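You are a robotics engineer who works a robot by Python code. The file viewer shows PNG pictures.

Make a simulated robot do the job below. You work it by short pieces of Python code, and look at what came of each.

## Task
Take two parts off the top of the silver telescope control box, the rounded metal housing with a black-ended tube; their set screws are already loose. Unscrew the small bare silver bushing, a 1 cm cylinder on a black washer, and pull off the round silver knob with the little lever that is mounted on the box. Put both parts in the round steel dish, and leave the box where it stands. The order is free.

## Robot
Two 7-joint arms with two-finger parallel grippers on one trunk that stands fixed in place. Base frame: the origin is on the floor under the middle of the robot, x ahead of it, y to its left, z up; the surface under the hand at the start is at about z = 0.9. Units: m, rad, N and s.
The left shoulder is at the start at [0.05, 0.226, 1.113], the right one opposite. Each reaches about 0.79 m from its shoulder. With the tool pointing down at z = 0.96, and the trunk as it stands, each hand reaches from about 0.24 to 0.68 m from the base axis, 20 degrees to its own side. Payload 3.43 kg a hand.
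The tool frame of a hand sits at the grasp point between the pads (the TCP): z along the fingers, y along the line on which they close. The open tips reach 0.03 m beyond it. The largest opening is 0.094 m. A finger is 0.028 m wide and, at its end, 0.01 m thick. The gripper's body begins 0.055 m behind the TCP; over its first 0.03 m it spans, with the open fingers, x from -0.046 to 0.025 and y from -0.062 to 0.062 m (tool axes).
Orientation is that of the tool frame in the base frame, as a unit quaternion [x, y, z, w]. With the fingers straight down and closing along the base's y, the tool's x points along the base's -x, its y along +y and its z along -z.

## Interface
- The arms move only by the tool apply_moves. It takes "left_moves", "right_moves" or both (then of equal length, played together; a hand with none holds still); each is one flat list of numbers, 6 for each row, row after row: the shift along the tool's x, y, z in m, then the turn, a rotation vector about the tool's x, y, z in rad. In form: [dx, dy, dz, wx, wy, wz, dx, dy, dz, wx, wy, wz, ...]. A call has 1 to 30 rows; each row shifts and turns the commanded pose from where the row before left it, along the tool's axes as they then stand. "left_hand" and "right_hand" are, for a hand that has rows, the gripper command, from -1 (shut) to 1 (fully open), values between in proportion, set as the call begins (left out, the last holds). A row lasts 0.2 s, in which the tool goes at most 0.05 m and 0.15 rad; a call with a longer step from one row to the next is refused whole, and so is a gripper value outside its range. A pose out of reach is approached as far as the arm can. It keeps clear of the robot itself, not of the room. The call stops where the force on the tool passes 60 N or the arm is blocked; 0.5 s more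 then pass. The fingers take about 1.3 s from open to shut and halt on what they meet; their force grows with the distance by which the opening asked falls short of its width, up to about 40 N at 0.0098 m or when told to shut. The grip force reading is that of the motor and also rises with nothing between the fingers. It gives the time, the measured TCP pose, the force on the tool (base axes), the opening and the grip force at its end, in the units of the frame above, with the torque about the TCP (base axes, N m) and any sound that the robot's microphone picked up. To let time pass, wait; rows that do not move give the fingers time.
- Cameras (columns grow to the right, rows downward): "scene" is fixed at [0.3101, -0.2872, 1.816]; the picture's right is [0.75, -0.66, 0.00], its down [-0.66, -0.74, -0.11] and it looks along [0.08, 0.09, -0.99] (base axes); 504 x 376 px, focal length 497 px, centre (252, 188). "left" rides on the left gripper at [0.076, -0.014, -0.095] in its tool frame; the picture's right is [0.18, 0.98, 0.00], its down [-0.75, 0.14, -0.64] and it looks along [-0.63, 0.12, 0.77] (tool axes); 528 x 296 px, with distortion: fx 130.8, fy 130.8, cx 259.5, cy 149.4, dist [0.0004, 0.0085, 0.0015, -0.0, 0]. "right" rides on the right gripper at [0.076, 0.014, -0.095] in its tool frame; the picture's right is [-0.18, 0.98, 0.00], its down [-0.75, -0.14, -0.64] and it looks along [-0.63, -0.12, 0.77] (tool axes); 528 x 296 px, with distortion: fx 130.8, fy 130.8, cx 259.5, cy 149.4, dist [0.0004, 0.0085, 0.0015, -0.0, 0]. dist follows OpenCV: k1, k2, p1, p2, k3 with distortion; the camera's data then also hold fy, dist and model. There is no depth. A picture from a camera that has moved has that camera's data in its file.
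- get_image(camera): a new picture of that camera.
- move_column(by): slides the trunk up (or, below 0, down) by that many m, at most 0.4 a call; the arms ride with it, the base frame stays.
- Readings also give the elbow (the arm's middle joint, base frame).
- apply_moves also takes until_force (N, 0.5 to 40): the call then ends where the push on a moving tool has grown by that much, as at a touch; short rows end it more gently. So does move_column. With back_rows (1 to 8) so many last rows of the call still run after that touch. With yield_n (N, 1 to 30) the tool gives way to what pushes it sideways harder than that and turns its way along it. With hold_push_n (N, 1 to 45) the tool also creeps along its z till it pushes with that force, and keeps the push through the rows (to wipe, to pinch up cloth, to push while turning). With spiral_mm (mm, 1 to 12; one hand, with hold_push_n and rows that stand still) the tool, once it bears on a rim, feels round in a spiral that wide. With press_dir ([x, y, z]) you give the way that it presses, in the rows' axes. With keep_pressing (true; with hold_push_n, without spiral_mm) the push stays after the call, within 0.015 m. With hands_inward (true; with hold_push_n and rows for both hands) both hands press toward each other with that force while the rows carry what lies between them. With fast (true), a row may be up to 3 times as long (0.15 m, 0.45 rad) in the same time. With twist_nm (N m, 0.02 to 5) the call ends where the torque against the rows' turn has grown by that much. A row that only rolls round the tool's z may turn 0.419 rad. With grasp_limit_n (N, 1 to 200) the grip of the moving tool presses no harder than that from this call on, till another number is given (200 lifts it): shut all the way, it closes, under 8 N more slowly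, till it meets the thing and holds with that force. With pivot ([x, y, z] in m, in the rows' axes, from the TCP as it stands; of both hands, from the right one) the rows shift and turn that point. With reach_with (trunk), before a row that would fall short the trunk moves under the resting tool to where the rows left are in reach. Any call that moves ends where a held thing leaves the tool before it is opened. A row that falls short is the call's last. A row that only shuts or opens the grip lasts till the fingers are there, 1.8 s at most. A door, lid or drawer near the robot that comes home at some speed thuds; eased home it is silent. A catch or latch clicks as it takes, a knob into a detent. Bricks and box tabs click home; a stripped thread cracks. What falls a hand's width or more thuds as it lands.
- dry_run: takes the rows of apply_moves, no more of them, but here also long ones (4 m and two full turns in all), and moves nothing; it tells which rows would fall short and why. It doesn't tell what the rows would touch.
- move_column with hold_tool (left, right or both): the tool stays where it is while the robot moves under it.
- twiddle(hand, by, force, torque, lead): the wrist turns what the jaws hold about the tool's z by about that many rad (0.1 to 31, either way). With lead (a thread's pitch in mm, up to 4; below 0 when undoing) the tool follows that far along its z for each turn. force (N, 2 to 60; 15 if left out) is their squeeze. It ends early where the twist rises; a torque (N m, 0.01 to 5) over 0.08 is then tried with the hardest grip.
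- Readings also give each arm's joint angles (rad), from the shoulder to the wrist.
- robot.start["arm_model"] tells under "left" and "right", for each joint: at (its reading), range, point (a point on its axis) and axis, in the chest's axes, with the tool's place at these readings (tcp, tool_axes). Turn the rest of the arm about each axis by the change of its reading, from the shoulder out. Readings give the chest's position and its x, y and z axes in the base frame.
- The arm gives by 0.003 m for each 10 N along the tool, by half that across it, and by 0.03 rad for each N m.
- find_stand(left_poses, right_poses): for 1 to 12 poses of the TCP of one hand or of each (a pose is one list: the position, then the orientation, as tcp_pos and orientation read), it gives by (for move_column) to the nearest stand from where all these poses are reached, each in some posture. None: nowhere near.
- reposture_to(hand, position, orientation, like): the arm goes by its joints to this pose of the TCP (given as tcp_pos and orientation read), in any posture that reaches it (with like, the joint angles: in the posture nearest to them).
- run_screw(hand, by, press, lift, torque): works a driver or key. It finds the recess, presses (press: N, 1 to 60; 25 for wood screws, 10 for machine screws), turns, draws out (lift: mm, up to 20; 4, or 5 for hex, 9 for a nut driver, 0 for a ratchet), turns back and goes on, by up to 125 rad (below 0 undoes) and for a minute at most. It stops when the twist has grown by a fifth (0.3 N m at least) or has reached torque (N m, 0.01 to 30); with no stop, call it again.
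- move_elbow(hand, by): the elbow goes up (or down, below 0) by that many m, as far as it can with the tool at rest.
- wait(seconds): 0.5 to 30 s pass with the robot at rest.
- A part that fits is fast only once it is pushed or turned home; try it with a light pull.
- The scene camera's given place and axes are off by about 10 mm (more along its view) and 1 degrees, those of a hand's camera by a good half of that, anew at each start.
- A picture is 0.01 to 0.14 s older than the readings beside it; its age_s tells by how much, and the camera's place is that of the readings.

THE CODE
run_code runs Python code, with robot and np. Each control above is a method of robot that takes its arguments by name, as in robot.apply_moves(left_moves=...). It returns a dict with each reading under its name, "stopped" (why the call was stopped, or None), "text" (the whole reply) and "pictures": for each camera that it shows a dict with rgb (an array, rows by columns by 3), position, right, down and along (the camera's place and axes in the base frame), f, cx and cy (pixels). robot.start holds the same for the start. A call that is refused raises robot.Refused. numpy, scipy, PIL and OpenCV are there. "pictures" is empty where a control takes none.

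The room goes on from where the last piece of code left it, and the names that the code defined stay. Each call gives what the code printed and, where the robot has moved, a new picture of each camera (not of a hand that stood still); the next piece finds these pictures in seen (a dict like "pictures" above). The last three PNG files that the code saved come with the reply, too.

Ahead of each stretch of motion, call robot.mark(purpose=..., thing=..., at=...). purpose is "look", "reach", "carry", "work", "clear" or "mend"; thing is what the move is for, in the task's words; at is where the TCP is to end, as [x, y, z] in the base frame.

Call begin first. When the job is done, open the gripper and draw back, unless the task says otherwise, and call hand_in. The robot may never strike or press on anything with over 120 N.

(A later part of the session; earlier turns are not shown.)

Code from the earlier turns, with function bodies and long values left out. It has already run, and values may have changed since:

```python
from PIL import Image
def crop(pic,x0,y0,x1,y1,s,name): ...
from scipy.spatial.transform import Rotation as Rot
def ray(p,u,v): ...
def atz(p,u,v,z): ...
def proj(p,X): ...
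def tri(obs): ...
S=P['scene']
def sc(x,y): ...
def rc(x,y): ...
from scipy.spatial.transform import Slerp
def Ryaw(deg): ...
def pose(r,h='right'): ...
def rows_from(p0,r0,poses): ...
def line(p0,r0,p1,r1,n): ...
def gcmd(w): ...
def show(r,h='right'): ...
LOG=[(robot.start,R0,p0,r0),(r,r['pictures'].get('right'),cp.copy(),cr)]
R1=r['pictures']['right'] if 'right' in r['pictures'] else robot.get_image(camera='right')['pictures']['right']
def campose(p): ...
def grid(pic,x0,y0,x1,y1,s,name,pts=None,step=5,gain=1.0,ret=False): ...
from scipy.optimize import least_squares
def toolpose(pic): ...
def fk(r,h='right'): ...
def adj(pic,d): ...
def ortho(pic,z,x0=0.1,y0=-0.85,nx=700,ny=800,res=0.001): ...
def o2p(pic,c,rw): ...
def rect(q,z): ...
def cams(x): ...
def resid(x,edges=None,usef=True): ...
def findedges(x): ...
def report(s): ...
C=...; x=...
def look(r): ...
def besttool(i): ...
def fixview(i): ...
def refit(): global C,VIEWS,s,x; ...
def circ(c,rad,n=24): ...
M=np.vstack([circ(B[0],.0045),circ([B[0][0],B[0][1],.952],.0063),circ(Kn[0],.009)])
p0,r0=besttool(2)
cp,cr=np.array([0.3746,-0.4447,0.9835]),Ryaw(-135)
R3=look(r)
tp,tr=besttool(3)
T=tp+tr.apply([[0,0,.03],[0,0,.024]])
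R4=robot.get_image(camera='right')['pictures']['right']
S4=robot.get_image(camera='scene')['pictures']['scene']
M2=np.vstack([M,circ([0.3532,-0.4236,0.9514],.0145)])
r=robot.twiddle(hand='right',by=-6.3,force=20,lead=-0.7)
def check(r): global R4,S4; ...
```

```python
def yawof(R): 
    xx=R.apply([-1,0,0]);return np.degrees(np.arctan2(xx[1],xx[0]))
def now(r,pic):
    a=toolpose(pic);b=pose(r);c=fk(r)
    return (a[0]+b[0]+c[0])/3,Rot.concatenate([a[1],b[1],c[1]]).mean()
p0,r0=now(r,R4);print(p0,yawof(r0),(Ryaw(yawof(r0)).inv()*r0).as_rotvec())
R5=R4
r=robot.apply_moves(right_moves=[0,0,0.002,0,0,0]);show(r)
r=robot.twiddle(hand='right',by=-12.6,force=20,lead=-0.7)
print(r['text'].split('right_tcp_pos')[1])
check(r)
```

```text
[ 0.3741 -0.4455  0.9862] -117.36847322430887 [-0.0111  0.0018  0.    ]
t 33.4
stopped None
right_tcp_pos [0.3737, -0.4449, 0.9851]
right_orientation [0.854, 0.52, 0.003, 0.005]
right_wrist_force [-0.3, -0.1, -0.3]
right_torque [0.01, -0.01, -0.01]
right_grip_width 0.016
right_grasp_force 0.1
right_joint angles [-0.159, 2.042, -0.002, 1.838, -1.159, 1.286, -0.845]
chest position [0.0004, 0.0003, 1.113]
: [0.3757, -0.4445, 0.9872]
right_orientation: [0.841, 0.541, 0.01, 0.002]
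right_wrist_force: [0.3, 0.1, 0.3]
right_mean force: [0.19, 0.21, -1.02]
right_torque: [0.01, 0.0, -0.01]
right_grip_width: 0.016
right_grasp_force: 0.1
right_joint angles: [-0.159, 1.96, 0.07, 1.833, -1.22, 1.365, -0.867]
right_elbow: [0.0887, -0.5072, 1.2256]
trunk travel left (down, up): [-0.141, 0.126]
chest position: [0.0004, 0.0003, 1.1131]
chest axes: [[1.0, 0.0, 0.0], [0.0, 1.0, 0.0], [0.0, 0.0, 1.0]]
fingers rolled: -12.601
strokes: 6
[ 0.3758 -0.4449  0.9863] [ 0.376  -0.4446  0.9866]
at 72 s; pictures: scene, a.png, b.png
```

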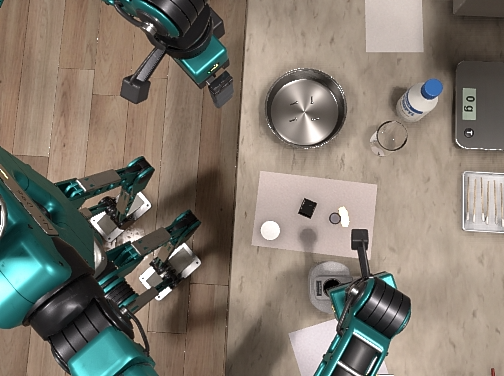

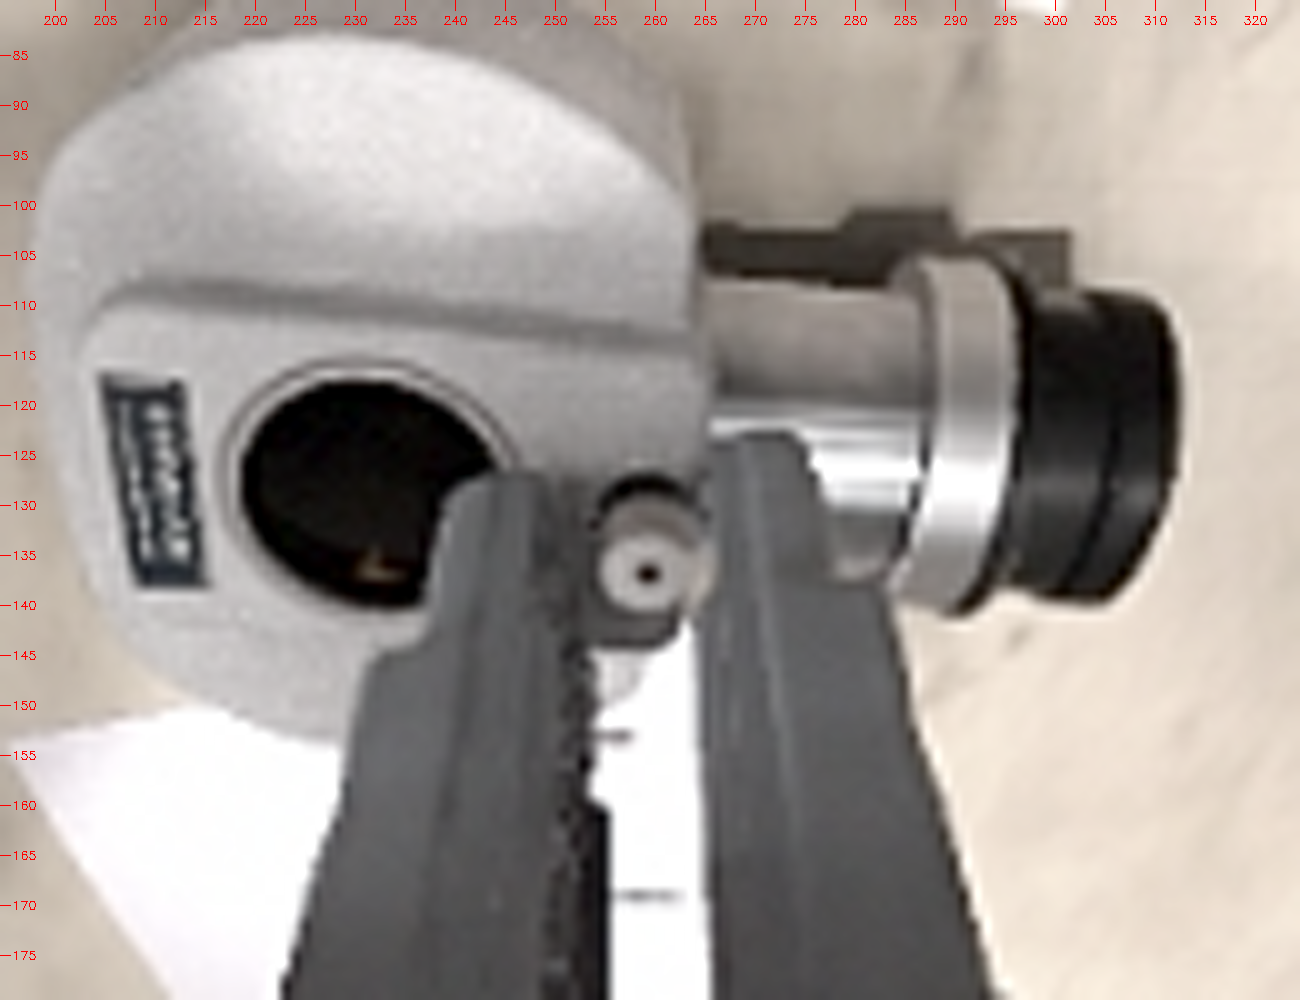

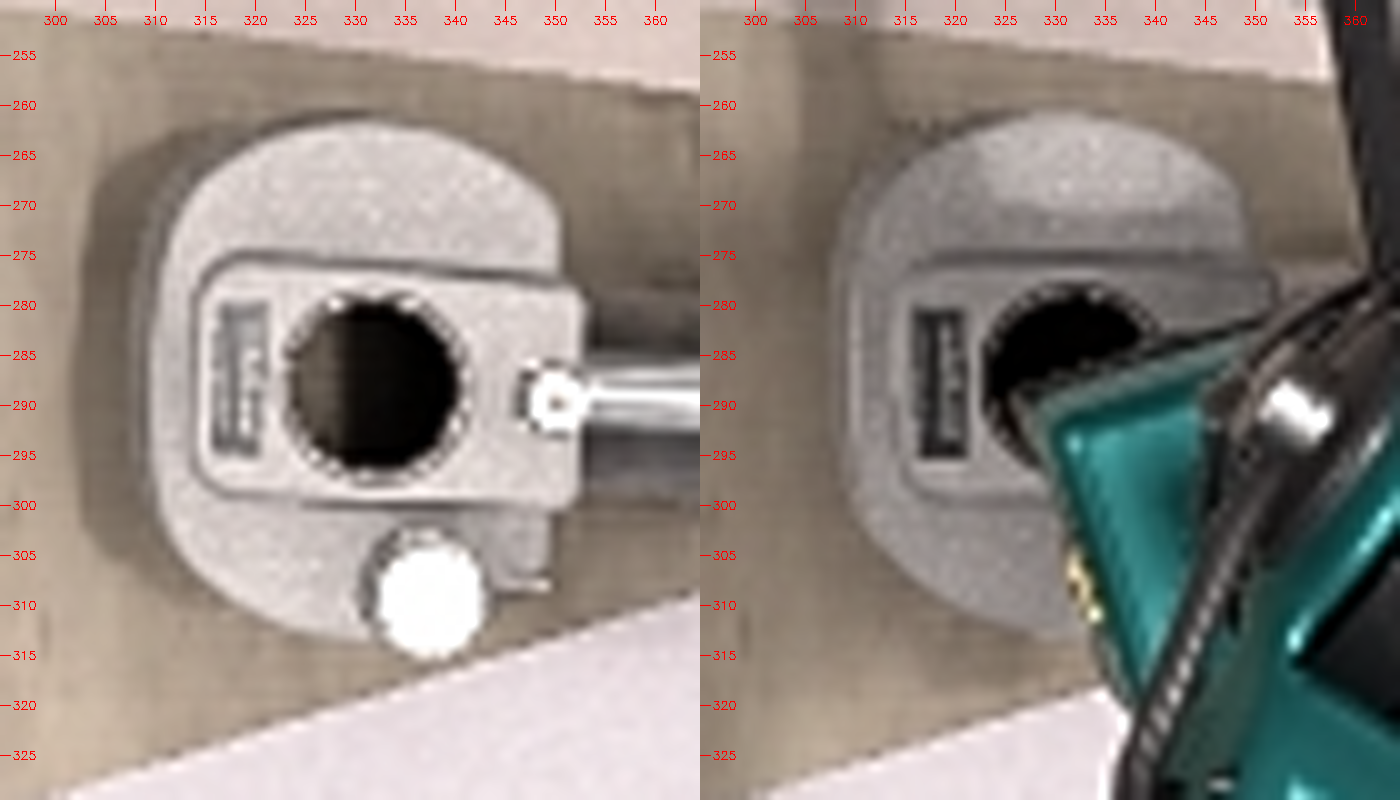

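```python
R6=R4
Image.fromarray(np.hstack([grid(p,249,122,269,147,26,'',ret=True,gain=.6) for p in (R3,R5,R6)])).save('a.png')
for p in (R3,R5,R6):
    g=np.asarray(p['rgb']).astype(float).mean(2)
    print(np.round(g[124:146,258:260].mean(1)).astype(int))
p0,r0=now(r,R4);print(p0,yawof(r0),(Ryaw(yawof(r0)).inv()*r0).as_rotvec())
print({k:v for k,v in r.items() if k not in('text','pictures') and not k.startswith('left')})
```

```text
[69 54 44 42 40 28  2 26 41 41 40 62 85 86 63 24 66 77 78 89 88 88]
[101  93  95  51   0  25  57  48  47  84 133 136  86  30 112 141 119  55
  57  57  43 141]
[106 100 107  30   1  27  64  67  68  92 142 144  96  50 118 152 136  54
  56  56  41 148]
[ 0.3758 -0.4447  0.9867] -114.54872597856163 [-0.0131  0.0131  0.0001]
{'stopped': None, 't': 72.2, 'right_tcp_pos': [0.3757, -0.4445, 0.9872], 'right_orientation': [0.841, 0.541, 0.01, 0.002], 'right_wrist_force': [0.3, 0.1, 0.3], 'right_mean force': [0.19, 0.21, -1.02], 'right_torque': [0.01, 0.0, -0.01], 'right_grip_width': 0.016, 'right_grasp_force': 0.1, 'right_joint angles': [-0.159, 1.96, 0.07, 1.833, -1.22, 1.365, -0.867], 'right_elbow': [0.0887, -0.5072, 1.2256], 'trunk travel left (down, up)': [-0.141, 0.126], 'chest position': [0.0004, 0.0003, 1.1131], 'chest axes': [[1.0, 0.0, 0.0], [0.0, 1.0, 0.0], [0.0, 0.0, 1.0]], 'fingers rolled': -12.601, 'strokes': 6}
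at 72 s; pictures: a.png
```

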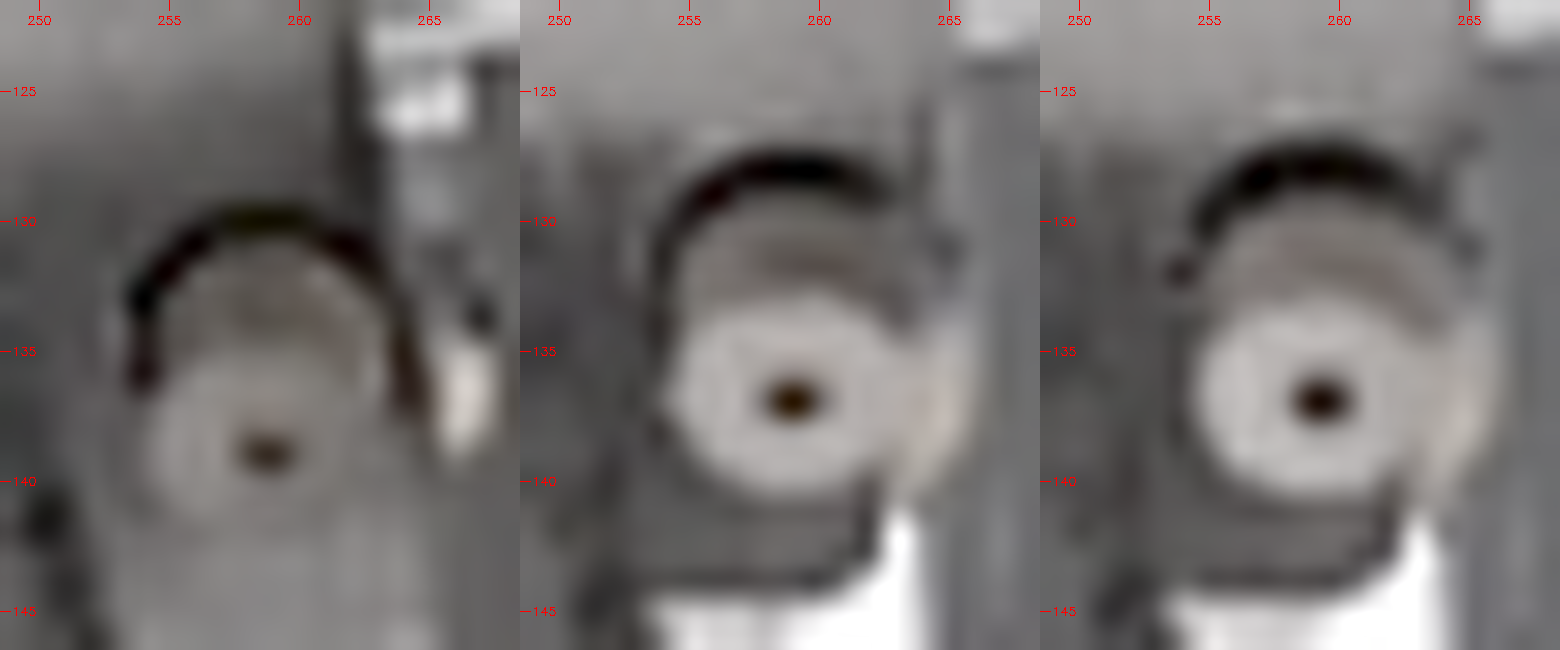

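```python
r=robot.apply_moves(right_moves=[0,0,0.0015,0.011,-0.011,0],pivot=[0,0,0.027]);show(r)
r=robot.twiddle(hand='right',by=-19,force=20,lead=-0.45)
print(r['stopped'],r['text'][:60],r['text'].split('right_tcp_pos')[1])
check(r)
```

```text
t 72.6
stopped None
right_tcp_pos [0.3776, -0.4458, 0.9855]
right_orientation [0.842, 0.54, 0.0, -0.001]
right_wrist_force [0.4, -0.3, -0.1]
right_torque [0.0, 0.01, -0.02]
right_grip_width 0.016
right_grasp_force 0.0
right_joint angles [-0.194, 1.974, 0.087, 1.819, -1.21, 1.365, -0.874]
chest position [0.0005, 0.0002, 1.113]
it has come off its thread and is still held t: 93.3
left_tcp_pos: [0.407, -0.0481, 1.1761]
left_orientat : [0.3755, -0.4459, 0.9895]
right_orientation: [0.124, 0.992, 0.003, 0.004]
right_wrist_force: [-0.5, 0.4, -0.3]
right_torque: [0.0, -0.03, 0.02]
right_grip_width: 0.0087
right_grasp_force: 27.0
right_joint angles: [-0.229, 1.859, 0.23, 1.817, -1.3, 1.487, -2.592]
right_elbow: [0.089, -0.5158, 1.1954]
trunk travel left (down, up): [-0.141, 0.126]
chest position: [0.0004, 0.0003, 1.113]
chest axes: [[1.0, 0.0, 0.0], [0.0, 1.0, 0.0], [0.0, 0.0, 1.0]]
fingers rolled: -8.029
strokes: 4
stopped: it has come off its thread and is still held
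[ 0.3763 -0.4447  0.9899] [ 0.3774 -0.4458  0.9902]
at 93 s; pictures: scene, right, a.png, b.png
```

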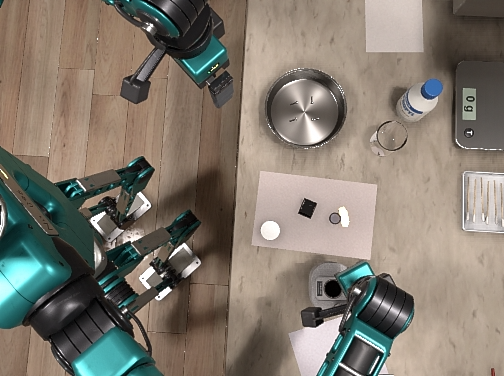

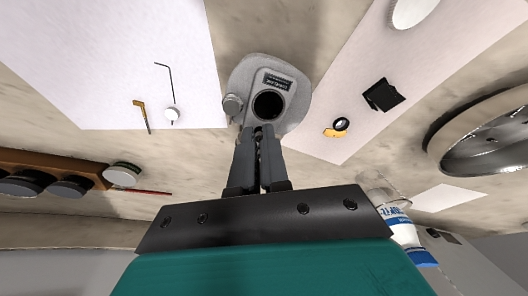

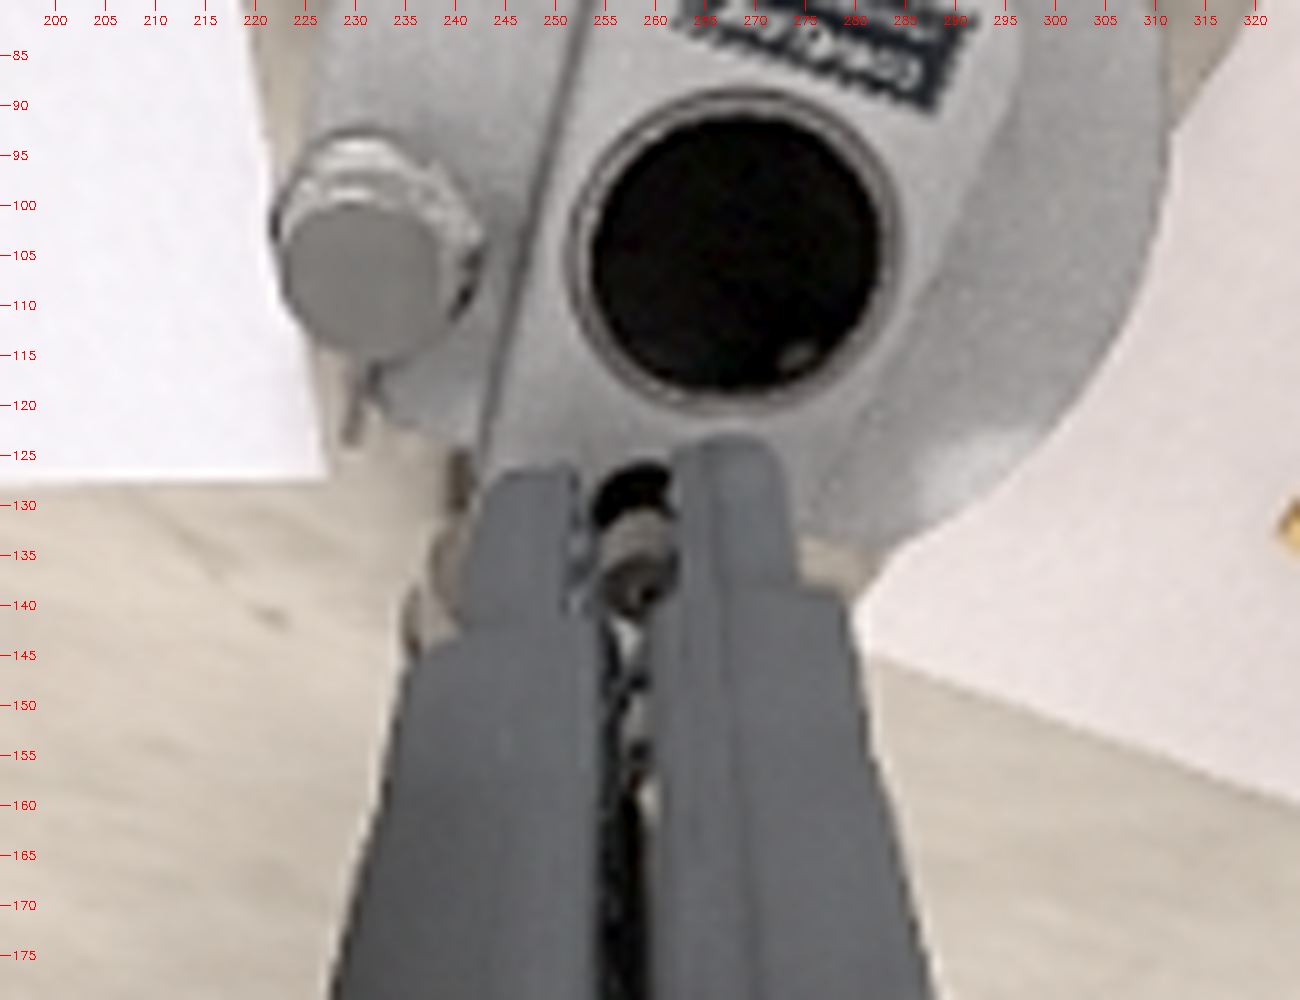

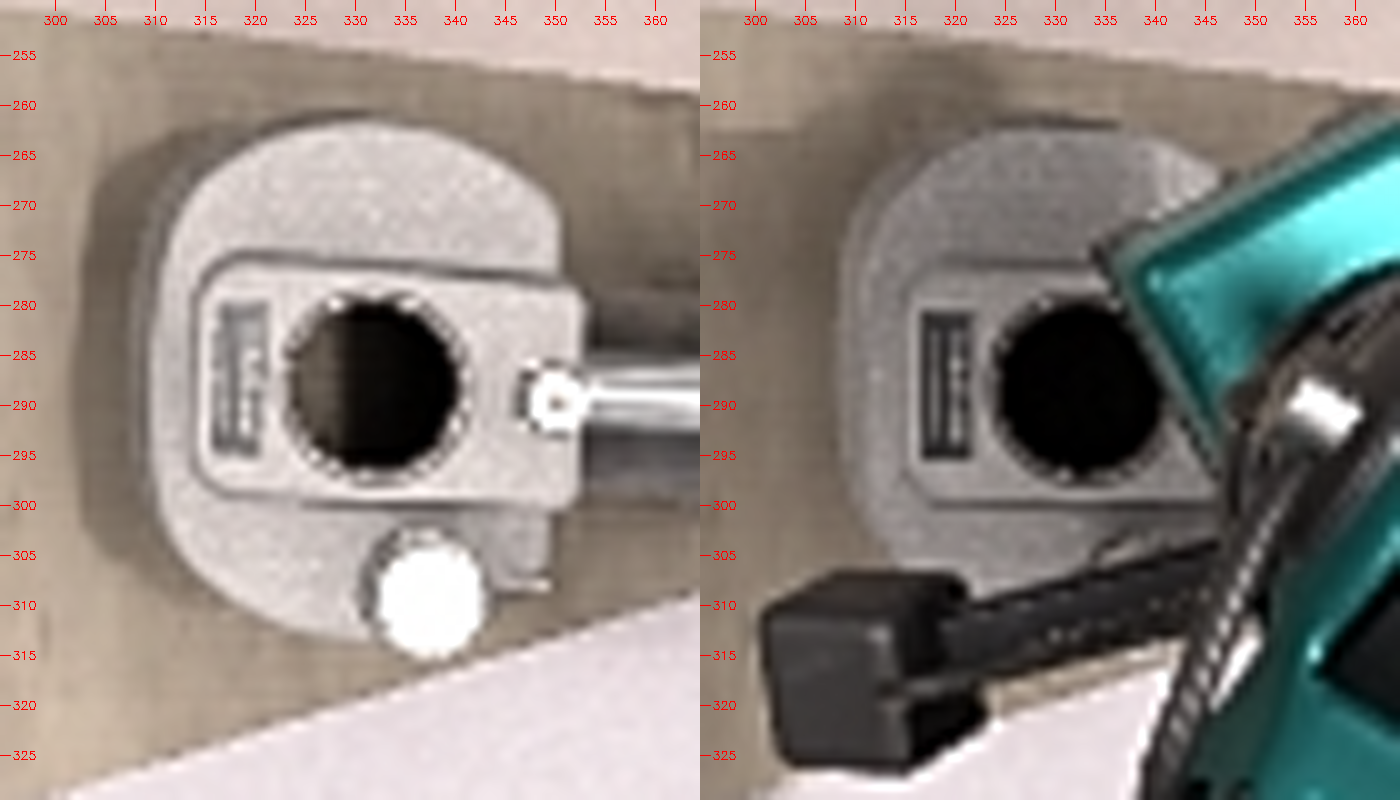

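```python
R7=R4;r7=r
LOG.append((r,R7,None,None));refit()
CS=C[0];C7=C[-1]
print('dish floor centre',atz(CS,911/3-.5,336/3-.5,.902))
for u,v in((882,309),(936,300),(880,360),(945,357)): print('screw',atz(CS,u/3-.5,v/3-.5,.903))
print('floor r',np.linalg.norm(atz(CS,911/3-.5,336/3-.5,.902)-atz(CS,911/3-.5,237/3-.5,.902)))
D=atz(CS,911/3-.5,336/3-.5,.902)
Md=np.vstack([circ(D,.062,48),circ([D[0],D[1],.932],.073,96)])
grid(R7,400,70,528,200,8,'a.png',pts=proj(C7,Md),step=10)
grid(S,255,60,355,160,10,'b.png',pts=proj(CS,Md),step=10)
K7=atz(C7,230.4,107.7,.9552);print('knob',K7,'hole',atz(C7,268.2,105.2,.9514))
Mk=np.vstack([circ(K7,.009),circ([K7[0],K7[1],.943],.0115)])
grid(R7,212,85,262,130,24,'c.png',pts=proj(C7,Mk))
```

```text
mount(tool) [0.0024 0.0001 0.0053] [-0.0088  0.005  -0.    ] sd [0.0003 0.0007 0.001  0.0015 0.0021 0.0025]
scene [-0.0022 -0.0075 -0.0051 -0.0082 -0.0144  0.0017]
z 0.9001496692914034 0.001196132469595353 papers [ 0.4223 -0.3108 -0.8452  0.2196  0.1395  0.2652 -0.5691 -0.4258  0.1499
  0.2194] fing [-0.0002  0.001  -0.0002]
[[-0.     -0.     -0.      0.0002 -0.0003 -0.0003]
 [-0.0002 -0.      0.      0.0002 -0.      0.0006]
 [ 0.0001 -0.0004  0.0001  0.0003  0.0002  0.0002]
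 [-0.0005  0.0001 -0.0001  0.     -0.0002 -0.0007]
 [-0.0001  0.0004  0.     -0.0008 -0.      0.0001]] rms 0.3711509561670644 730
[(5, 0, 0, 24), (5, 0, 1, 23), (5, 0, 2, 14), (5, 1, 0, 15), (5, 1, 1, 22), (5, 1, 2, 12)]
dish floor centre [ 0.5373 -0.153   0.902 ]
screw [ 0.5351 -0.1281  0.903 ]
screw [ 0.5644 -0.1464  0.903 ]
screw [ 0.5122 -0.1517  0.903 ]
screw [ 0.5439 -0.1774  0.903 ]
floor r 0.06431102653978452
knob [ 0.3382 -0.4586  0.9552] hole [ 0.3531 -0.4246  0.9514]
at 93 s; pictures: a.png, b.png, c.png
```

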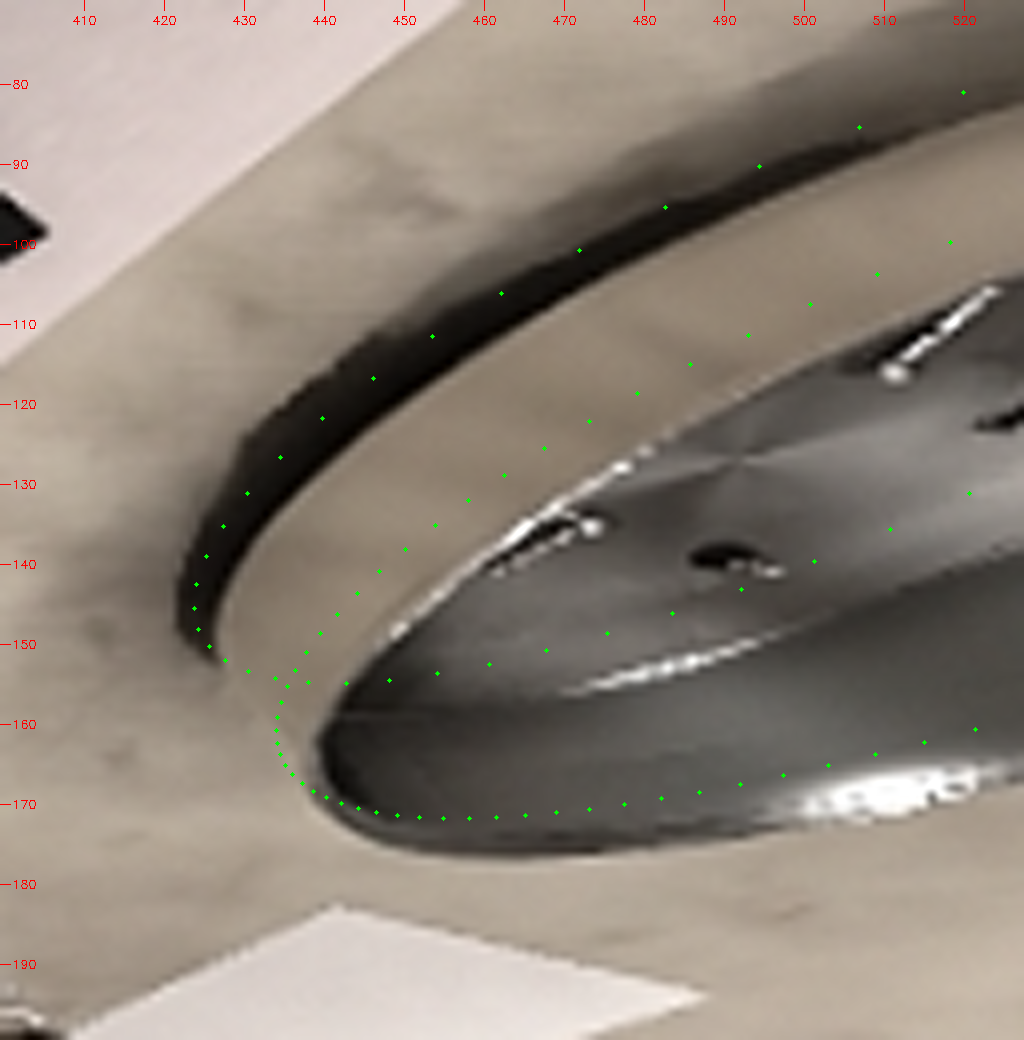

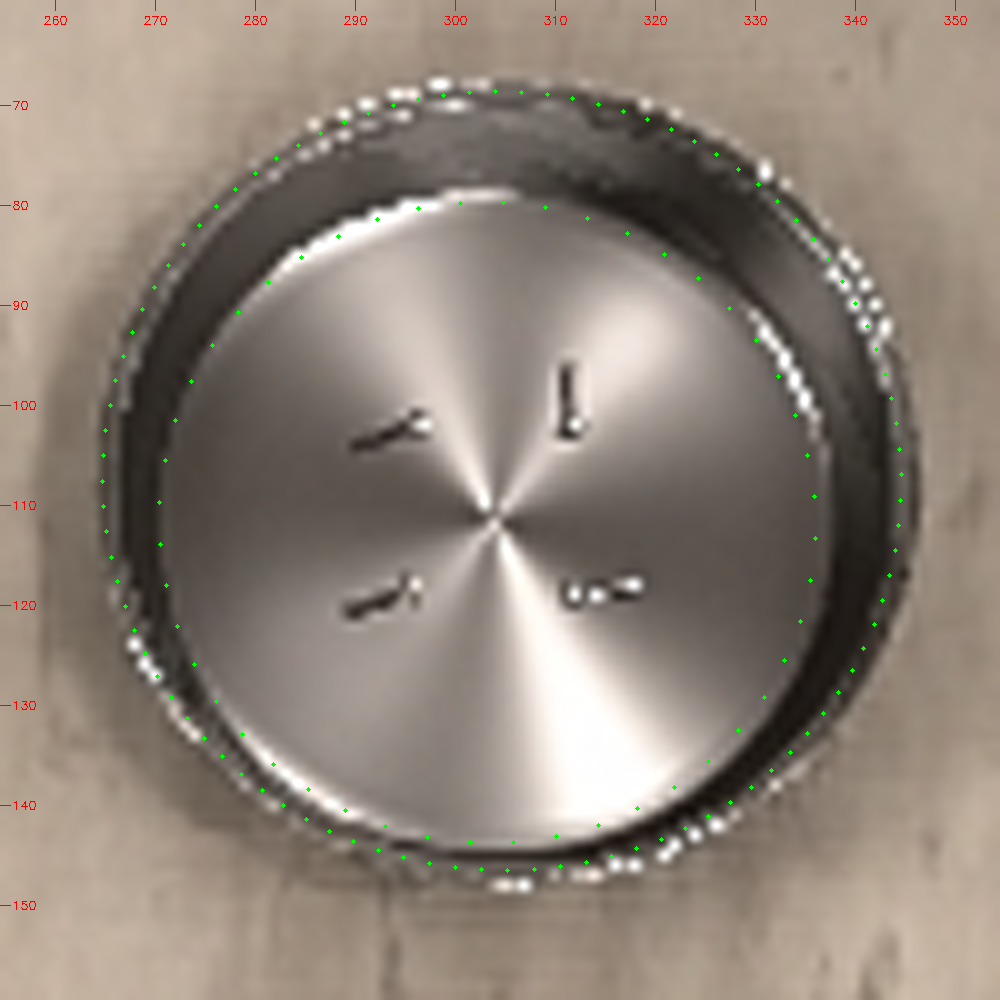

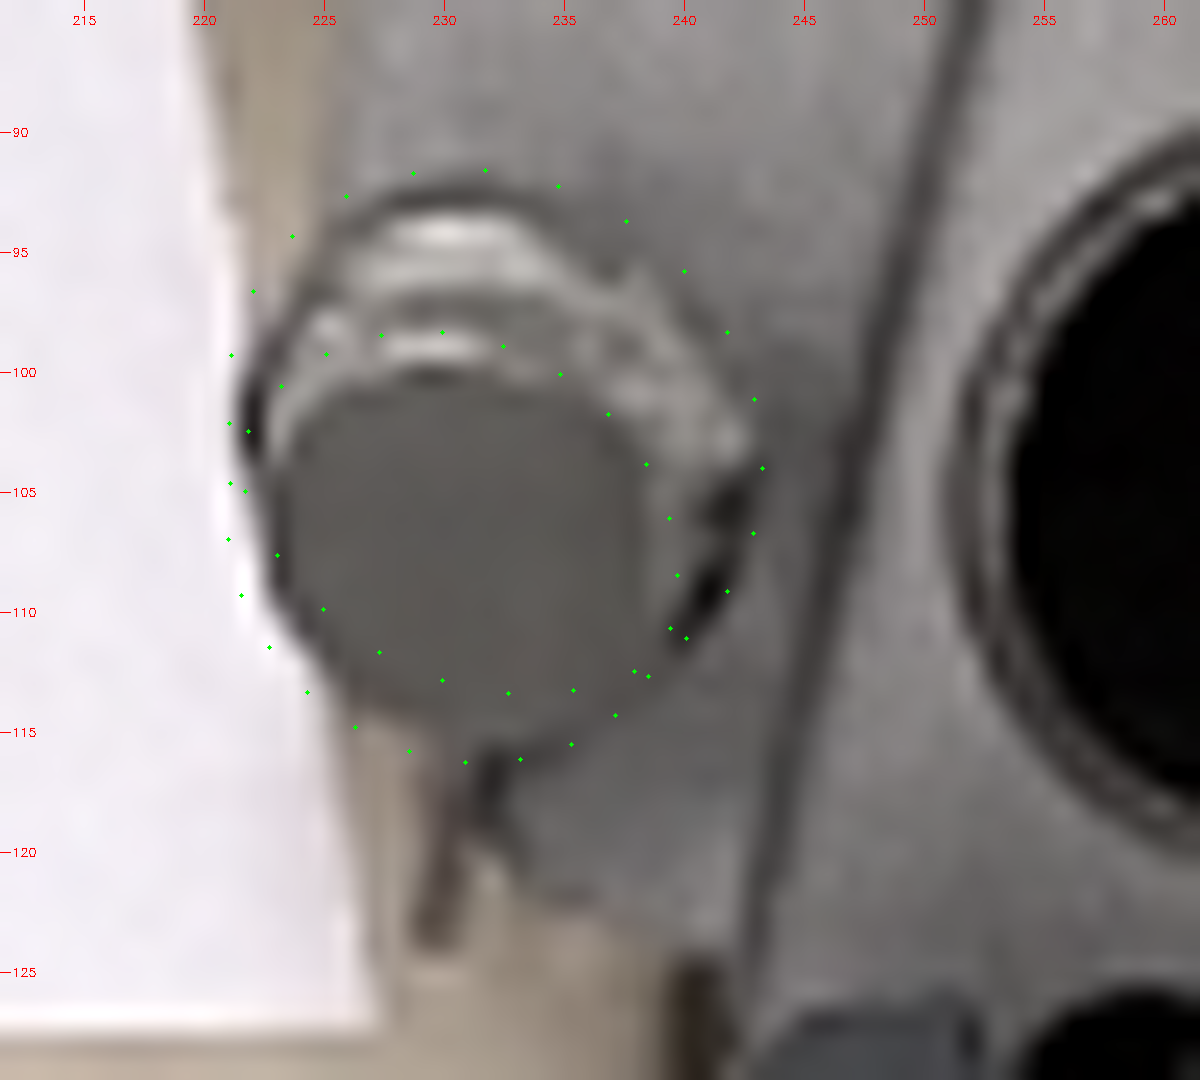

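```python
print('glass top',tri([(CS,1177/3-.5,407/3-.5),(C[2],*o2p(R1,613,210))]))
print('bottle cap',atz(CS,1297/3,266/3,1.04))
from scipy.interpolate import BSpline
def curve(ctrl,r0,r1,n,ta=0.15,tb=0.85):
    ctrl=np.array(ctrl,float);k=2;m=len(ctrl)
    kn=np.r_[[0]*k,np.linspace(0,1,m-k+1),[1]*k];sp=BSpline(kn,ctrl,k)
    u=np.linspace(0,1,600);Pp=sp(u);dl=np.linalg.norm(np.diff(Pp,axis=0),axis=1)
    L=np.r_[0,np.cumsum(dl**.6)];L/=L[-1]
    t=np.arange(1,n+1)/n;ss=.6*(1-np.cos(np.pi*t))/2+.4*t
    sl=Slerp([0,1],Rot.concatenate([r0,r1]));out=[]
    for q in ss:
        a=np.clip((q-ta)/(tb-ta),0,1);a=a*a*(3-2*a)
        out.append((sp(np.interp(q,L,u)),sl(a)))
    return out
p0,r0=now(r7,R7);print(p0,yawof(r0))
PB=np.array([0.5725,-0.173])
cp,cr=np.r_[PB,0.952],Ryaw(-30)
path=curve([p0,p0+[0,0,.025],p0+[0,0,.06],np.r_[PB,1.05],np.r_[PB,1.0],cp],r0,cr,20)
print(np.array([p for p,_ in path]))
rows=rows_from(p0,r0,path);print(np.linalg.norm(np.reshape(rows,(-1,6))[:,:3],axis=1))
print(robot.dry_run(right_moves=rows+[0,0,.018,0,0,0])['text'])
```

```text
glass top (array([ 0.6088, -0.2951,  0.9642]), [0.0012712542264353588, 0.001271254226435311])
bottle cap [ 0.6839 -0.2825  1.04  ]
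[ 0.3764 -0.4455  0.9899] -14.195586444925212
[[ 0.3764 -0.4455  0.9972]
 [ 0.3764 -0.4455  1.0065]
 [ 0.3764 -0.4455  1.0176]
 [ 0.3764 -0.4455  1.0301]
 [ 0.3825 -0.437   1.04  ]
 [ 0.3967 -0.4173  1.0447]
 [ 0.415  -0.3919  1.0474]
 [ 0.4364 -0.3621  1.0491]
 [ 0.4604 -0.3287  1.0498]
 [ 0.4861 -0.2931  1.0498]
 [ 0.5106 -0.2589  1.0489]
 [ 0.533  -0.2279  1.0466]
 [ 0.5523 -0.2011  1.0425]
 [ 0.5672 -0.1804  1.0353]
 [ 0.5725 -0.173   1.0208]
 [ 0.5725 -0.173   1.0039]
 [ 0.5725 -0.173   0.9879]
 [ 0.5725 -0.173   0.9735]
 [ 0.5725 -0.173   0.9615]
 [ 0.5725 -0.173   0.952 ]]
[0.0073 0.0093 0.0111 0.0125 0.0145 0.0247 0.0314 0.0368 0.0411 0.0439
 0.0421 0.0383 0.0333 0.0266 0.0171 0.0169 0.016  0.0143 0.0121 0.0095]
right hand would fall short: row 13, 14, 15, 19 (row 13: joint 1, 2 at its end (1 is at the shoulder); short by 0.019 m and 0.017 rad; another posture of the arm reaches the last pose; with reach_with the robot looks for a place from which the rows are in reach)
at 93 s; pictures: scene
```

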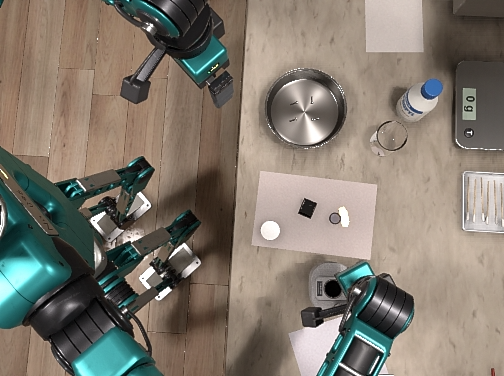

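```python
for PBx in ([0.515,-0.181],[0.538,-0.153],[0.509,-0.125],[0.5725,-0.173],[0.53,-0.197]):
  for yw in (-15,-45):
    for zz in (1.04,1.015):
        PB=np.array(PBx);cp,cr=np.r_[PB,0.952],Ryaw(yw)
        path=curve([p0,p0+[0,0,.02],p0+[0,0,.04],np.r_[PB,zz],np.r_[PB,0.985],cp],r0,cr,20)
        rows=rows_from(p0,r0,path)
        print(PBx,yw,zz,robot.dry_run(right_moves=rows+[0,0,.018,0,0,0])['text'][:150])
```

```text
[0.515, -0.181] -15 1.04 right hand would fall short: row 18, 21 (row 18: joint 1, 2 at its end (1 is at the shoulder); short by 0.009 m and 0.0 rad; another posture of the ar
[0.515, -0.181] -15 1.015 right hand would fall short: row 18, 21 (row 18: joint 1, 2 at its end (1 is at the shoulder); short by 0.009 m and 0.0 rad; another posture of the ar
[0.515, -0.181] -45 1.04 right hand would fall short: row 18, 21 (row 18: joint 1, 2 at its end (1 is at the shoulder); short by 0.008 m and 0.0 rad; another posture of the ar
[0.515, -0.181] -45 1.015 right hand would fall short: row 18, 21 (row 18: joint 1, 2 at its end (1 is at the shoulder); short by 0.007 m and 0.0 rad; another posture of the ar
[0.538, -0.153] -15 1.04 right hand would fall short: row 14, 15, 19, 21 (row 14: joint 1, 2 at its end (1 is at the shoulder); short by 0.026 m and 0.0 rad; another posture o
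[0.538, -0.153] -15 1.015 right hand would fall short: row 14, 15, 16, 19, 21 (row 14: joint 1, 2 at its end (1 is at the shoulder); short by 0.016 m and 0.0 rad; another postu
[0.538, -0.153] -45 1.04 right hand would fall short: row 14, 15, 19, 21 (row 14: joint 1, 2 at its end (1 is at the shoulder); short by 0.026 m and 0.035 rad; another posture
[0.538, -0.153] -45 1.015 right hand would fall short: row 14, 15, 17, 19, 21 (row 14: joint 1, 2 at its end (1 is at the shoulder); short by 0.016 m and 0.017 rad; another pos
[0.509, -0.125] -15 1.04 right hand would fall short: row 14, 15, 19, 21 (row 14: joint 1, 2 at its end (1 is at the shoulder); short by 0.024 m and 0.0 rad; another posture o
[0.509, -0.125] -15 1.015 right hand would fall short: row 14, 15, 16, 19, 21 (row 14: joint 1, 2 at its end (1 is at the shoulder); short by 0.014 m and 0.0 rad; another postu
[0.509, -0.125] -45 1.04 right hand would fall short: row 14, 15, 19, 21 (row 14: joint 1, 2 at its end (1 is at the shoulder); short by 0.024 m and 0.035 rad; another posture
[0.509, -0.125] -45 1.015 right hand would fall short: row 14, 15, 16, 19, 21 (row 14: joint 1, 2 at its end (1 is at the shoulder); short by 0.014 m and 0.017 rad; another pos
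[0.5725, -0.173] -15 1.04 right hand would fall short: row 13, 14, 15, 19, 21 (row 13: joint 1, 2 at its end (1 is at the shoulder); short by 0.017 m and 0.0 rad; another postu
[0.5725, -0.173] -15 1.015 right hand would fall short: row 13, 14, 15, 16, 19, 21 (row 13: joint 1, 2 at its end (1 is at the shoulder); short by 0.005 m and 0.0 rad; another p
[0.5725, -0.173] -45 1.04 right hand would fall short: row 13, 14, 15, 19, 21 (row 13: joint 1, 2 at its end (1 is at the shoulder); short by 0.017 m and 0.035 rad; another pos
[0.5725, -0.173] -45 1.015 right hand would fall short: row 13, 14, 15, 16, 19, 21 (row 13: joint 1, 2 at its end (1 is at the shoulder); short by 0.005 m and 0.0 rad; another p
[0.53, -0.197] -15 1.04 right hand would fall short: row 18, 21 (row 18: joint 1, 2 at its end (1 is at the shoulder); short by 0.012 m and 0.0 rad; another posture of the ar
[0.53, -0.197] -15 1.015 right hand would fall short: row 18, 21 (row 18: joint 1, 2 at its end (1 is at the shoulder); short by 0.011 m and 0.0 rad; another posture of the ar
[0.53, -0.197] -45 1.04 right hand would fall short: row 18, 21 (row 18: joint 1, 2 at its end (1 is at the shoulder); short by 0.012 m and 0.0 rad; another posture of the ar
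[0.53, -0.197] -45 1.015 right hand would fall short: row 18, 21 (row 18: joint 1, 2 at its end (1 is at the shoulder); short by 0.011 m and 0.0 rad; another posture of the ar
at 93 s; pictures: scene
```

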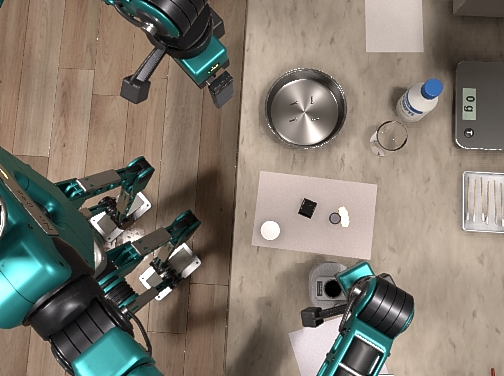

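```python
AM=robot.start['arm_model']['right'];LO,HI=np.array(AM['range']).T
def fkq(q,h='right',dz=0):
    m=robot.start['arm_model'][h];q=np.array(q)-np.array(m['at'])
    pts=np.array(m['point']+[m['tcp']]);R=np.array(m['tool_axes']).T
    for i in range(6,-1,-1):
        Q=Rot.from_rotvec(np.array(m['axis'][i])*q[i]).as_matrix();pts[i+1:]=(pts[i+1:]-pts[i])@Q.T+pts[i];R=Q@R
    return pts+[0.0004,0.0003,1.113+dz],R
def ik(p,R,q0,dz=0,j=None,h='right'):
    def f(q):
        pts,Rq=fkq(q,h,dz);e=list(pts[-1]-p)+list(.3*Rot.from_matrix(R.as_matrix().T@Rq).as_rotvec())+list(.001*(q-q0))
        if j: e.append(.3*(q[j[0]]-j[1]))
        return e
    s=least_squares(f,np.clip(q0,LO+1e-3,HI-1e-3),bounds=(LO,HI));return s.x,np.linalg.norm(s.fun[:6]),fkq(s.x,h,dz)[0][3]
q7=np.array(r7['right_joint angles'])
for dz in (0,.06):
  for name,p in (('box',p0+[0,0,.03]),('boxlow',np.array([.338,-.458,.98])),('dishhi',np.array([.53,-.18,1.01])),('dish',np.array([.53,-.18,.935]))):
    print(dz,name)
    for j2 in (0.6,0.9,1.2,1.4,1.57,1.8):
        q,e,el=ik(p,Ryaw(-30),np.array([1.0,j2,-1.,1.6,-1.4,1.6,-2.2]) if j2<1.5 else q7,dz,(1,j2))
        print('  ',q.round(2),round(e,4),el.round(3))
```

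```text
0 box
   [ 0.27  0.86  0.31  1.93 -2.17  2.01 -2.51] 0.1243 [ 0.12  -0.459  0.93 ]
   [ 0.47  1.09  0.02  1.83 -1.9   2.01 -2.35] 0.0742 [ 0.131 -0.496  0.998]
   [ 0.85  1.28 -0.42  1.77 -1.68  2.01 -2.27] 0.0251 [ 0.133 -0.514  1.064]
   [ 1.11  1.4  -0.73  1.79 -1.56  1.96 -2.26] 0.0 [ 0.115 -0.522  1.098]
   [-1.15  1.62  1.44  1.85 -1.47  1.81 -2.27] 0.0181 [ 0.084 -0.528  1.125]
   [-0.33  1.8   0.47  1.79 -1.33  1.65 -2.3 ] 0.0 [ 0.093 -0.519  1.181]
0 boxlow
   [-0.09  0.81  0.59  2.1  -2.16  2.01 -2.58] 0.1072 [ 0.05  -0.452  0.91 ]
   [-0.06  1.04  0.51  2.03 -1.93  2.01 -2.43] 0.0628 [ 0.059 -0.492  0.967]
   [ 0.05  1.25  0.35  1.95 -1.75  2.01 -2.33] 0.0187 [ 0.073 -0.516  1.024]
   [ 0.02  1.4   0.31  1.93 -1.63  1.93 -2.3 ] 0.0001 [ 0.07  -0.526  1.068]
   [ 1.63  1.59 -1.44  1.91 -1.51  1.76 -2.29] 0.0063 [ 0.065 -0.529  1.116]
   [ 0.29  1.8  -0.27  1.93 -1.35  1.52 -2.33] 0.0 [ 0.051 -0.522  1.18 ]
0 dishhi
   [ 1.75  0.59 -1.57  1.38 -1.44  1.69 -1.82] 0.0035 [ 0.31  -0.378  1.16 ]
   [ 1.75  0.77 -1.57  1.59 -1.44  1.61 -1.78] 0.0474 [ 0.279 -0.421  1.155]
   [ 1.75  0.94 -1.57  1.77 -1.45  1.53 -1.78] 0.0918 [ 0.243 -0.458  1.149]
   [ 1.75  1.06 -1.57  1.88 -1.45  1.48 -1.79] 0.122 [ 0.215 -0.48   1.143]
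   [-1.15  1.98  1.31  1.98 -1.39  1.36 -1.82] 0.1522 [ 0.178 -0.497  1.164]
   [-1.15  2.12  1.3   1.86 -1.35  1.39 -1.8 ] 0.1173 [ 0.213 -0.474  1.179]
0 dish
   [ 1.59  0.6  -1.56  1.41 -1.56  1.59 -1.81] 0.0006 [ 0.313 -0.38   1.118]
   [ 1.6   0.77 -1.57  1.62 -1.56  1.51 -1.78] 0.0446 [ 0.282 -0.423  1.119]
   [ 1.59  0.95 -1.57  1.79 -1.57  1.43 -1.77] 0.0891 [ 0.244 -0.46   1.117]
   [ 1.59  1.06 -1.57  1.89 -1.57  1.37 -1.79] 0.1192 [ 0.215 -0.481  1.116]
   [-1.15  1.96  1.14  2.02 -1.47  1.2  -1.81] 0.1564 [ 0.175 -0.499  1.159]
   [-1.15  2.11  1.12  1.91 -1.41  1.21 -1.8 ] 0.1221 [ 0.211 -0.476  1.175]
0.06 box
   [ 0.19  0.78  0.32  1.92 -2.28  2.01 -2.57] 0.0956 [ 0.108 -0.443  0.969]
   [ 0.29  1.02  0.14  1.87 -2.01  2.01 -2.4 ] 0.0496 [ 0.114 -0.485  1.028]
   [ 0.46  1.21 -0.09  1.84 -1.8   2.01 -2.31] 0.0043 [ 0.116 -0.509  1.084]
   [ 0.67  1.4  -0.44  1.83 -1.64  1.83 -2.27] 0.0 [ 0.102 -0.523  1.137]
   [-1.15  1.6   1.26  1.88 -1.53  1.65 -2.28] 0.0127 [ 0.08  -0.528  1.179]
   [-0.33  1.8   0.28  1.84 -1.37  1.46 -2.29] 0.0 [ 0.093 -0.52   1.237]
0.06 boxlow
   [-0.06  0.74  0.51  2.04 -2.29  2.01 -2.64] 0.0763 [ 0.054 -0.437  0.954]
   [-0.04  0.97  0.41  1.98 -2.04  2.01 -2.47] 0.0339 [ 0.062 -0.481  1.008]
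   [-0.03  1.2   0.3   1.94 -1.84  1.94 -2.36] 0.0 [ 0.067 -0.511  1.068]
   [-0.3   1.4   0.41  1.94 -1.68  1.73 -2.31] 0.0001 [ 0.055 -0.526  1.126]
   [-1.15  1.55  1.15  1.92 -1.58  1.59 -2.3 ] 0.0094 [ 0.064 -0.529  1.17 ]
   [ 0.17  1.8  -0.35  1.94 -1.42  1.33 -2.32] 0.0 [ 0.059 -0.523  1.238]
0.06 dishhi
   [ 1.62  0.6  -1.56  1.41 -1.53  1.61 -1.81] 0.0008 [ 0.312 -0.38   1.187]
   [ 1.63  0.77 -1.57  1.61 -1.53  1.53 -1.78] 0.0449 [ 0.282 -0.423  1.186]
   [ 1.62  0.95 -1.57  1.79 -1.54  1.45 -1.77] 0.0893 [ 0.244 -0.46   1.183]
   [ 1.62  1.06 -1.57  1.89 -1.55  1.39 -1.79] 0.1195 [ 0.215 -0.481  1.181]
   [-1.15  1.97  1.17  2.01 -1.45  1.23 -1.81] 0.1549 [ 0.176 -0.499  1.22 ]
   [-1.15  2.11  1.16  1.9  -1.4   1.25 -1.8 ] 0.1204 [ 0.211 -0.476  1.236]
0.06 dish
   [ 1.47  0.6  -1.57  1.4  -1.65  1.5  -1.81] 0.0014 [ 0.312 -0.379  1.146]
   [ 1.47  0.77 -1.57  1.61 -1.65  1.42 -1.78] 0.0454 [ 0.281 -0.423  1.149]
   [ 1.46  0.94 -1.57  1.78 -1.66  1.34 -1.77] 0.0898 [ 0.244 -0.459  1.152]
   [ 1.46  1.06 -1.57  1.89 -1.67  1.29 -1.79] 0.1199 [ 0.216 -0.48   1.154]
   [-1.15  1.96  1.    2.04 -1.53  1.07 -1.81] 0.1656 [ 0.174 -0.5    1.216]
   [-1.15  2.12  0.98  1.93 -1.46  1.07 -1.79] 0.1321 [ 0.212 -0.477  1.233]
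at 93 s; pictures: none, as the robot has not moved
```

```python
PB=np.array([0.5725,-0.173])
qa,e,_=ik(p0+[0,0,.05],Ryaw(-14),q7);print(qa,e)
for zz in (1.02,):
  for j1 in (1.6,1.75,1.9):
    qb,e,el=ik(np.r_[PB,zz],Ryaw(-30),np.array([j1,0.59,-1.57,1.38,-1.44,1.69,-1.82]),0,(0,j1));print(qb,e,el)
    for t in np.linspace(0,1,9):
        pts,Rq=fkq(qa+(qb-qa)*t);print('  tip',(pts[-1]+.03*Rq[:,2]).round(3),'z',Rq[:,2].round(2),'elbow',pts[3].round(3))
```

```text
[-0.1791  1.9224  0.2809  1.7663 -1.2142  1.5884 -2.6175] 8.738061594680337e-07
[ 1.6     0.4094 -1.2628  1.0778 -1.7017  1.8644 -1.9649] 6.349765494076231e-06 [ 0.3364 -0.3288  1.1274]
  tip [ 0.376 -0.445  1.01 ] z [ 0. -0. -1.] elbow [ 0.089 -0.509  1.218]
  tip [ 0.37  -0.481  0.983] z [ 0.04  0.12 -0.99] elbow [ 0.068 -0.525  1.165]
  tip [ 0.377 -0.485  0.943] z [ 0.06  0.25 -0.96] elbow [ 0.072 -0.529  1.108]
  tip [ 0.401 -0.459  0.905] z [ 0.05  0.37 -0.93] elbow [ 0.1   -0.521  1.059]
  tip [ 0.438 -0.409  0.882] z [ 0.    0.44 -0.9 ] elbow [ 0.147 -0.501  1.027]
  tip [ 0.48  -0.346  0.879] z [-0.06  0.44 -0.9 ] elbow [ 0.205 -0.47   1.018]
  tip [ 0.518 -0.28   0.898] z [-0.1   0.37 -0.92] elbow [ 0.262 -0.43   1.034]
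  tip [ 0.549 -0.221  0.936] z [-0.09  0.21 -0.97] elbow [ 0.308 -0.382  1.072]
  tip [ 0.572 -0.173  0.99 ] z [ 0.  0. -1.] elbow [ 0.336 -0.329  1.127]
[ 1.75    0.4313 -1.562   1.0779 -1.4661  1.7214 -1.9629] 3.991089207283128e-06 [ 0.3302 -0.3342  1.1638]
  tip [ 0.376 -0.445  1.01 ] z [ 0. -0. -1.] elbow [ 0.089 -0.509  1.218]
  tip [ 0.369 -0.477  0.979] z [ 0.04  0.15 -0.99] elbow [ 0.067 -0.525  1.165]
  tip [ 0.377 -0.473  0.936] z [ 0.06  0.31 -0.95] elbow [ 0.072 -0.529  1.109]
  tip [ 0.404 -0.439  0.899] z [ 0.04  0.43 -0.9 ] elbow [ 0.103 -0.521  1.062]
  tip [ 0.442 -0.382  0.878] z [-0.01  0.51 -0.86] elbow [ 0.152 -0.501  1.034]
  tip [ 0.481 -0.316  0.879] z [-0.08  0.5  -0.86] elbow [ 0.211 -0.471  1.031]
  tip [ 0.516 -0.253  0.899] z [-0.13  0.41 -0.9 ] elbow [ 0.267 -0.432  1.055]
  tip [ 0.546 -0.204  0.935] z [-0.11  0.24 -0.97] elbow [ 0.309 -0.385  1.102]
  tip [ 0.572 -0.173  0.99 ] z [ 0.  0. -1.] elbow [ 0.33  -0.334  1.164]
[ 1.9     0.412  -1.8605  1.078  -1.2342  1.5822 -1.9941] 5.832246573180231e-06 [ 0.323  -0.3294  1.2   ]
  tip [ 0.376 -0.445  1.01 ] z [ 0. -0. -1.] elbow [ 0.089 -0.509  1.218]
  tip [ 0.368 -0.471  0.974] z [ 0.04  0.19 -0.98] elbow [ 0.066 -0.525  1.164]
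  tip [ 0.378 -0.459  0.928] z [ 0.05  0.37 -0.93] elbow [ 0.073 -0.529  1.107]
  tip [ 0.407 -0.415  0.891] z [ 0.03  0.51 -0.86] elbow [ 0.107 -0.52   1.061]
  tip [ 0.445 -0.349  0.873] z [-0.04  0.58 -0.81] elbow [ 0.16  -0.499  1.037]
  tip [ 0.481 -0.279  0.877] z [-0.12  0.56 -0.82] elbow [ 0.22  -0.468  1.042]
  tip [ 0.512 -0.221  0.897] z [-0.17  0.45 -0.88] elbow [ 0.275 -0.427  1.075]
  tip [ 0.541 -0.184  0.932] z [-0.13  0.26 -0.96] elbow [ 0.312 -0.381  1.131]
  tip [ 0.572 -0.173  0.99 ] z [ 0. -0. -1.] elbow [ 0.323 -0.329  1.2  ]
at 93 s; pictures: none, as the robot has not moved
```

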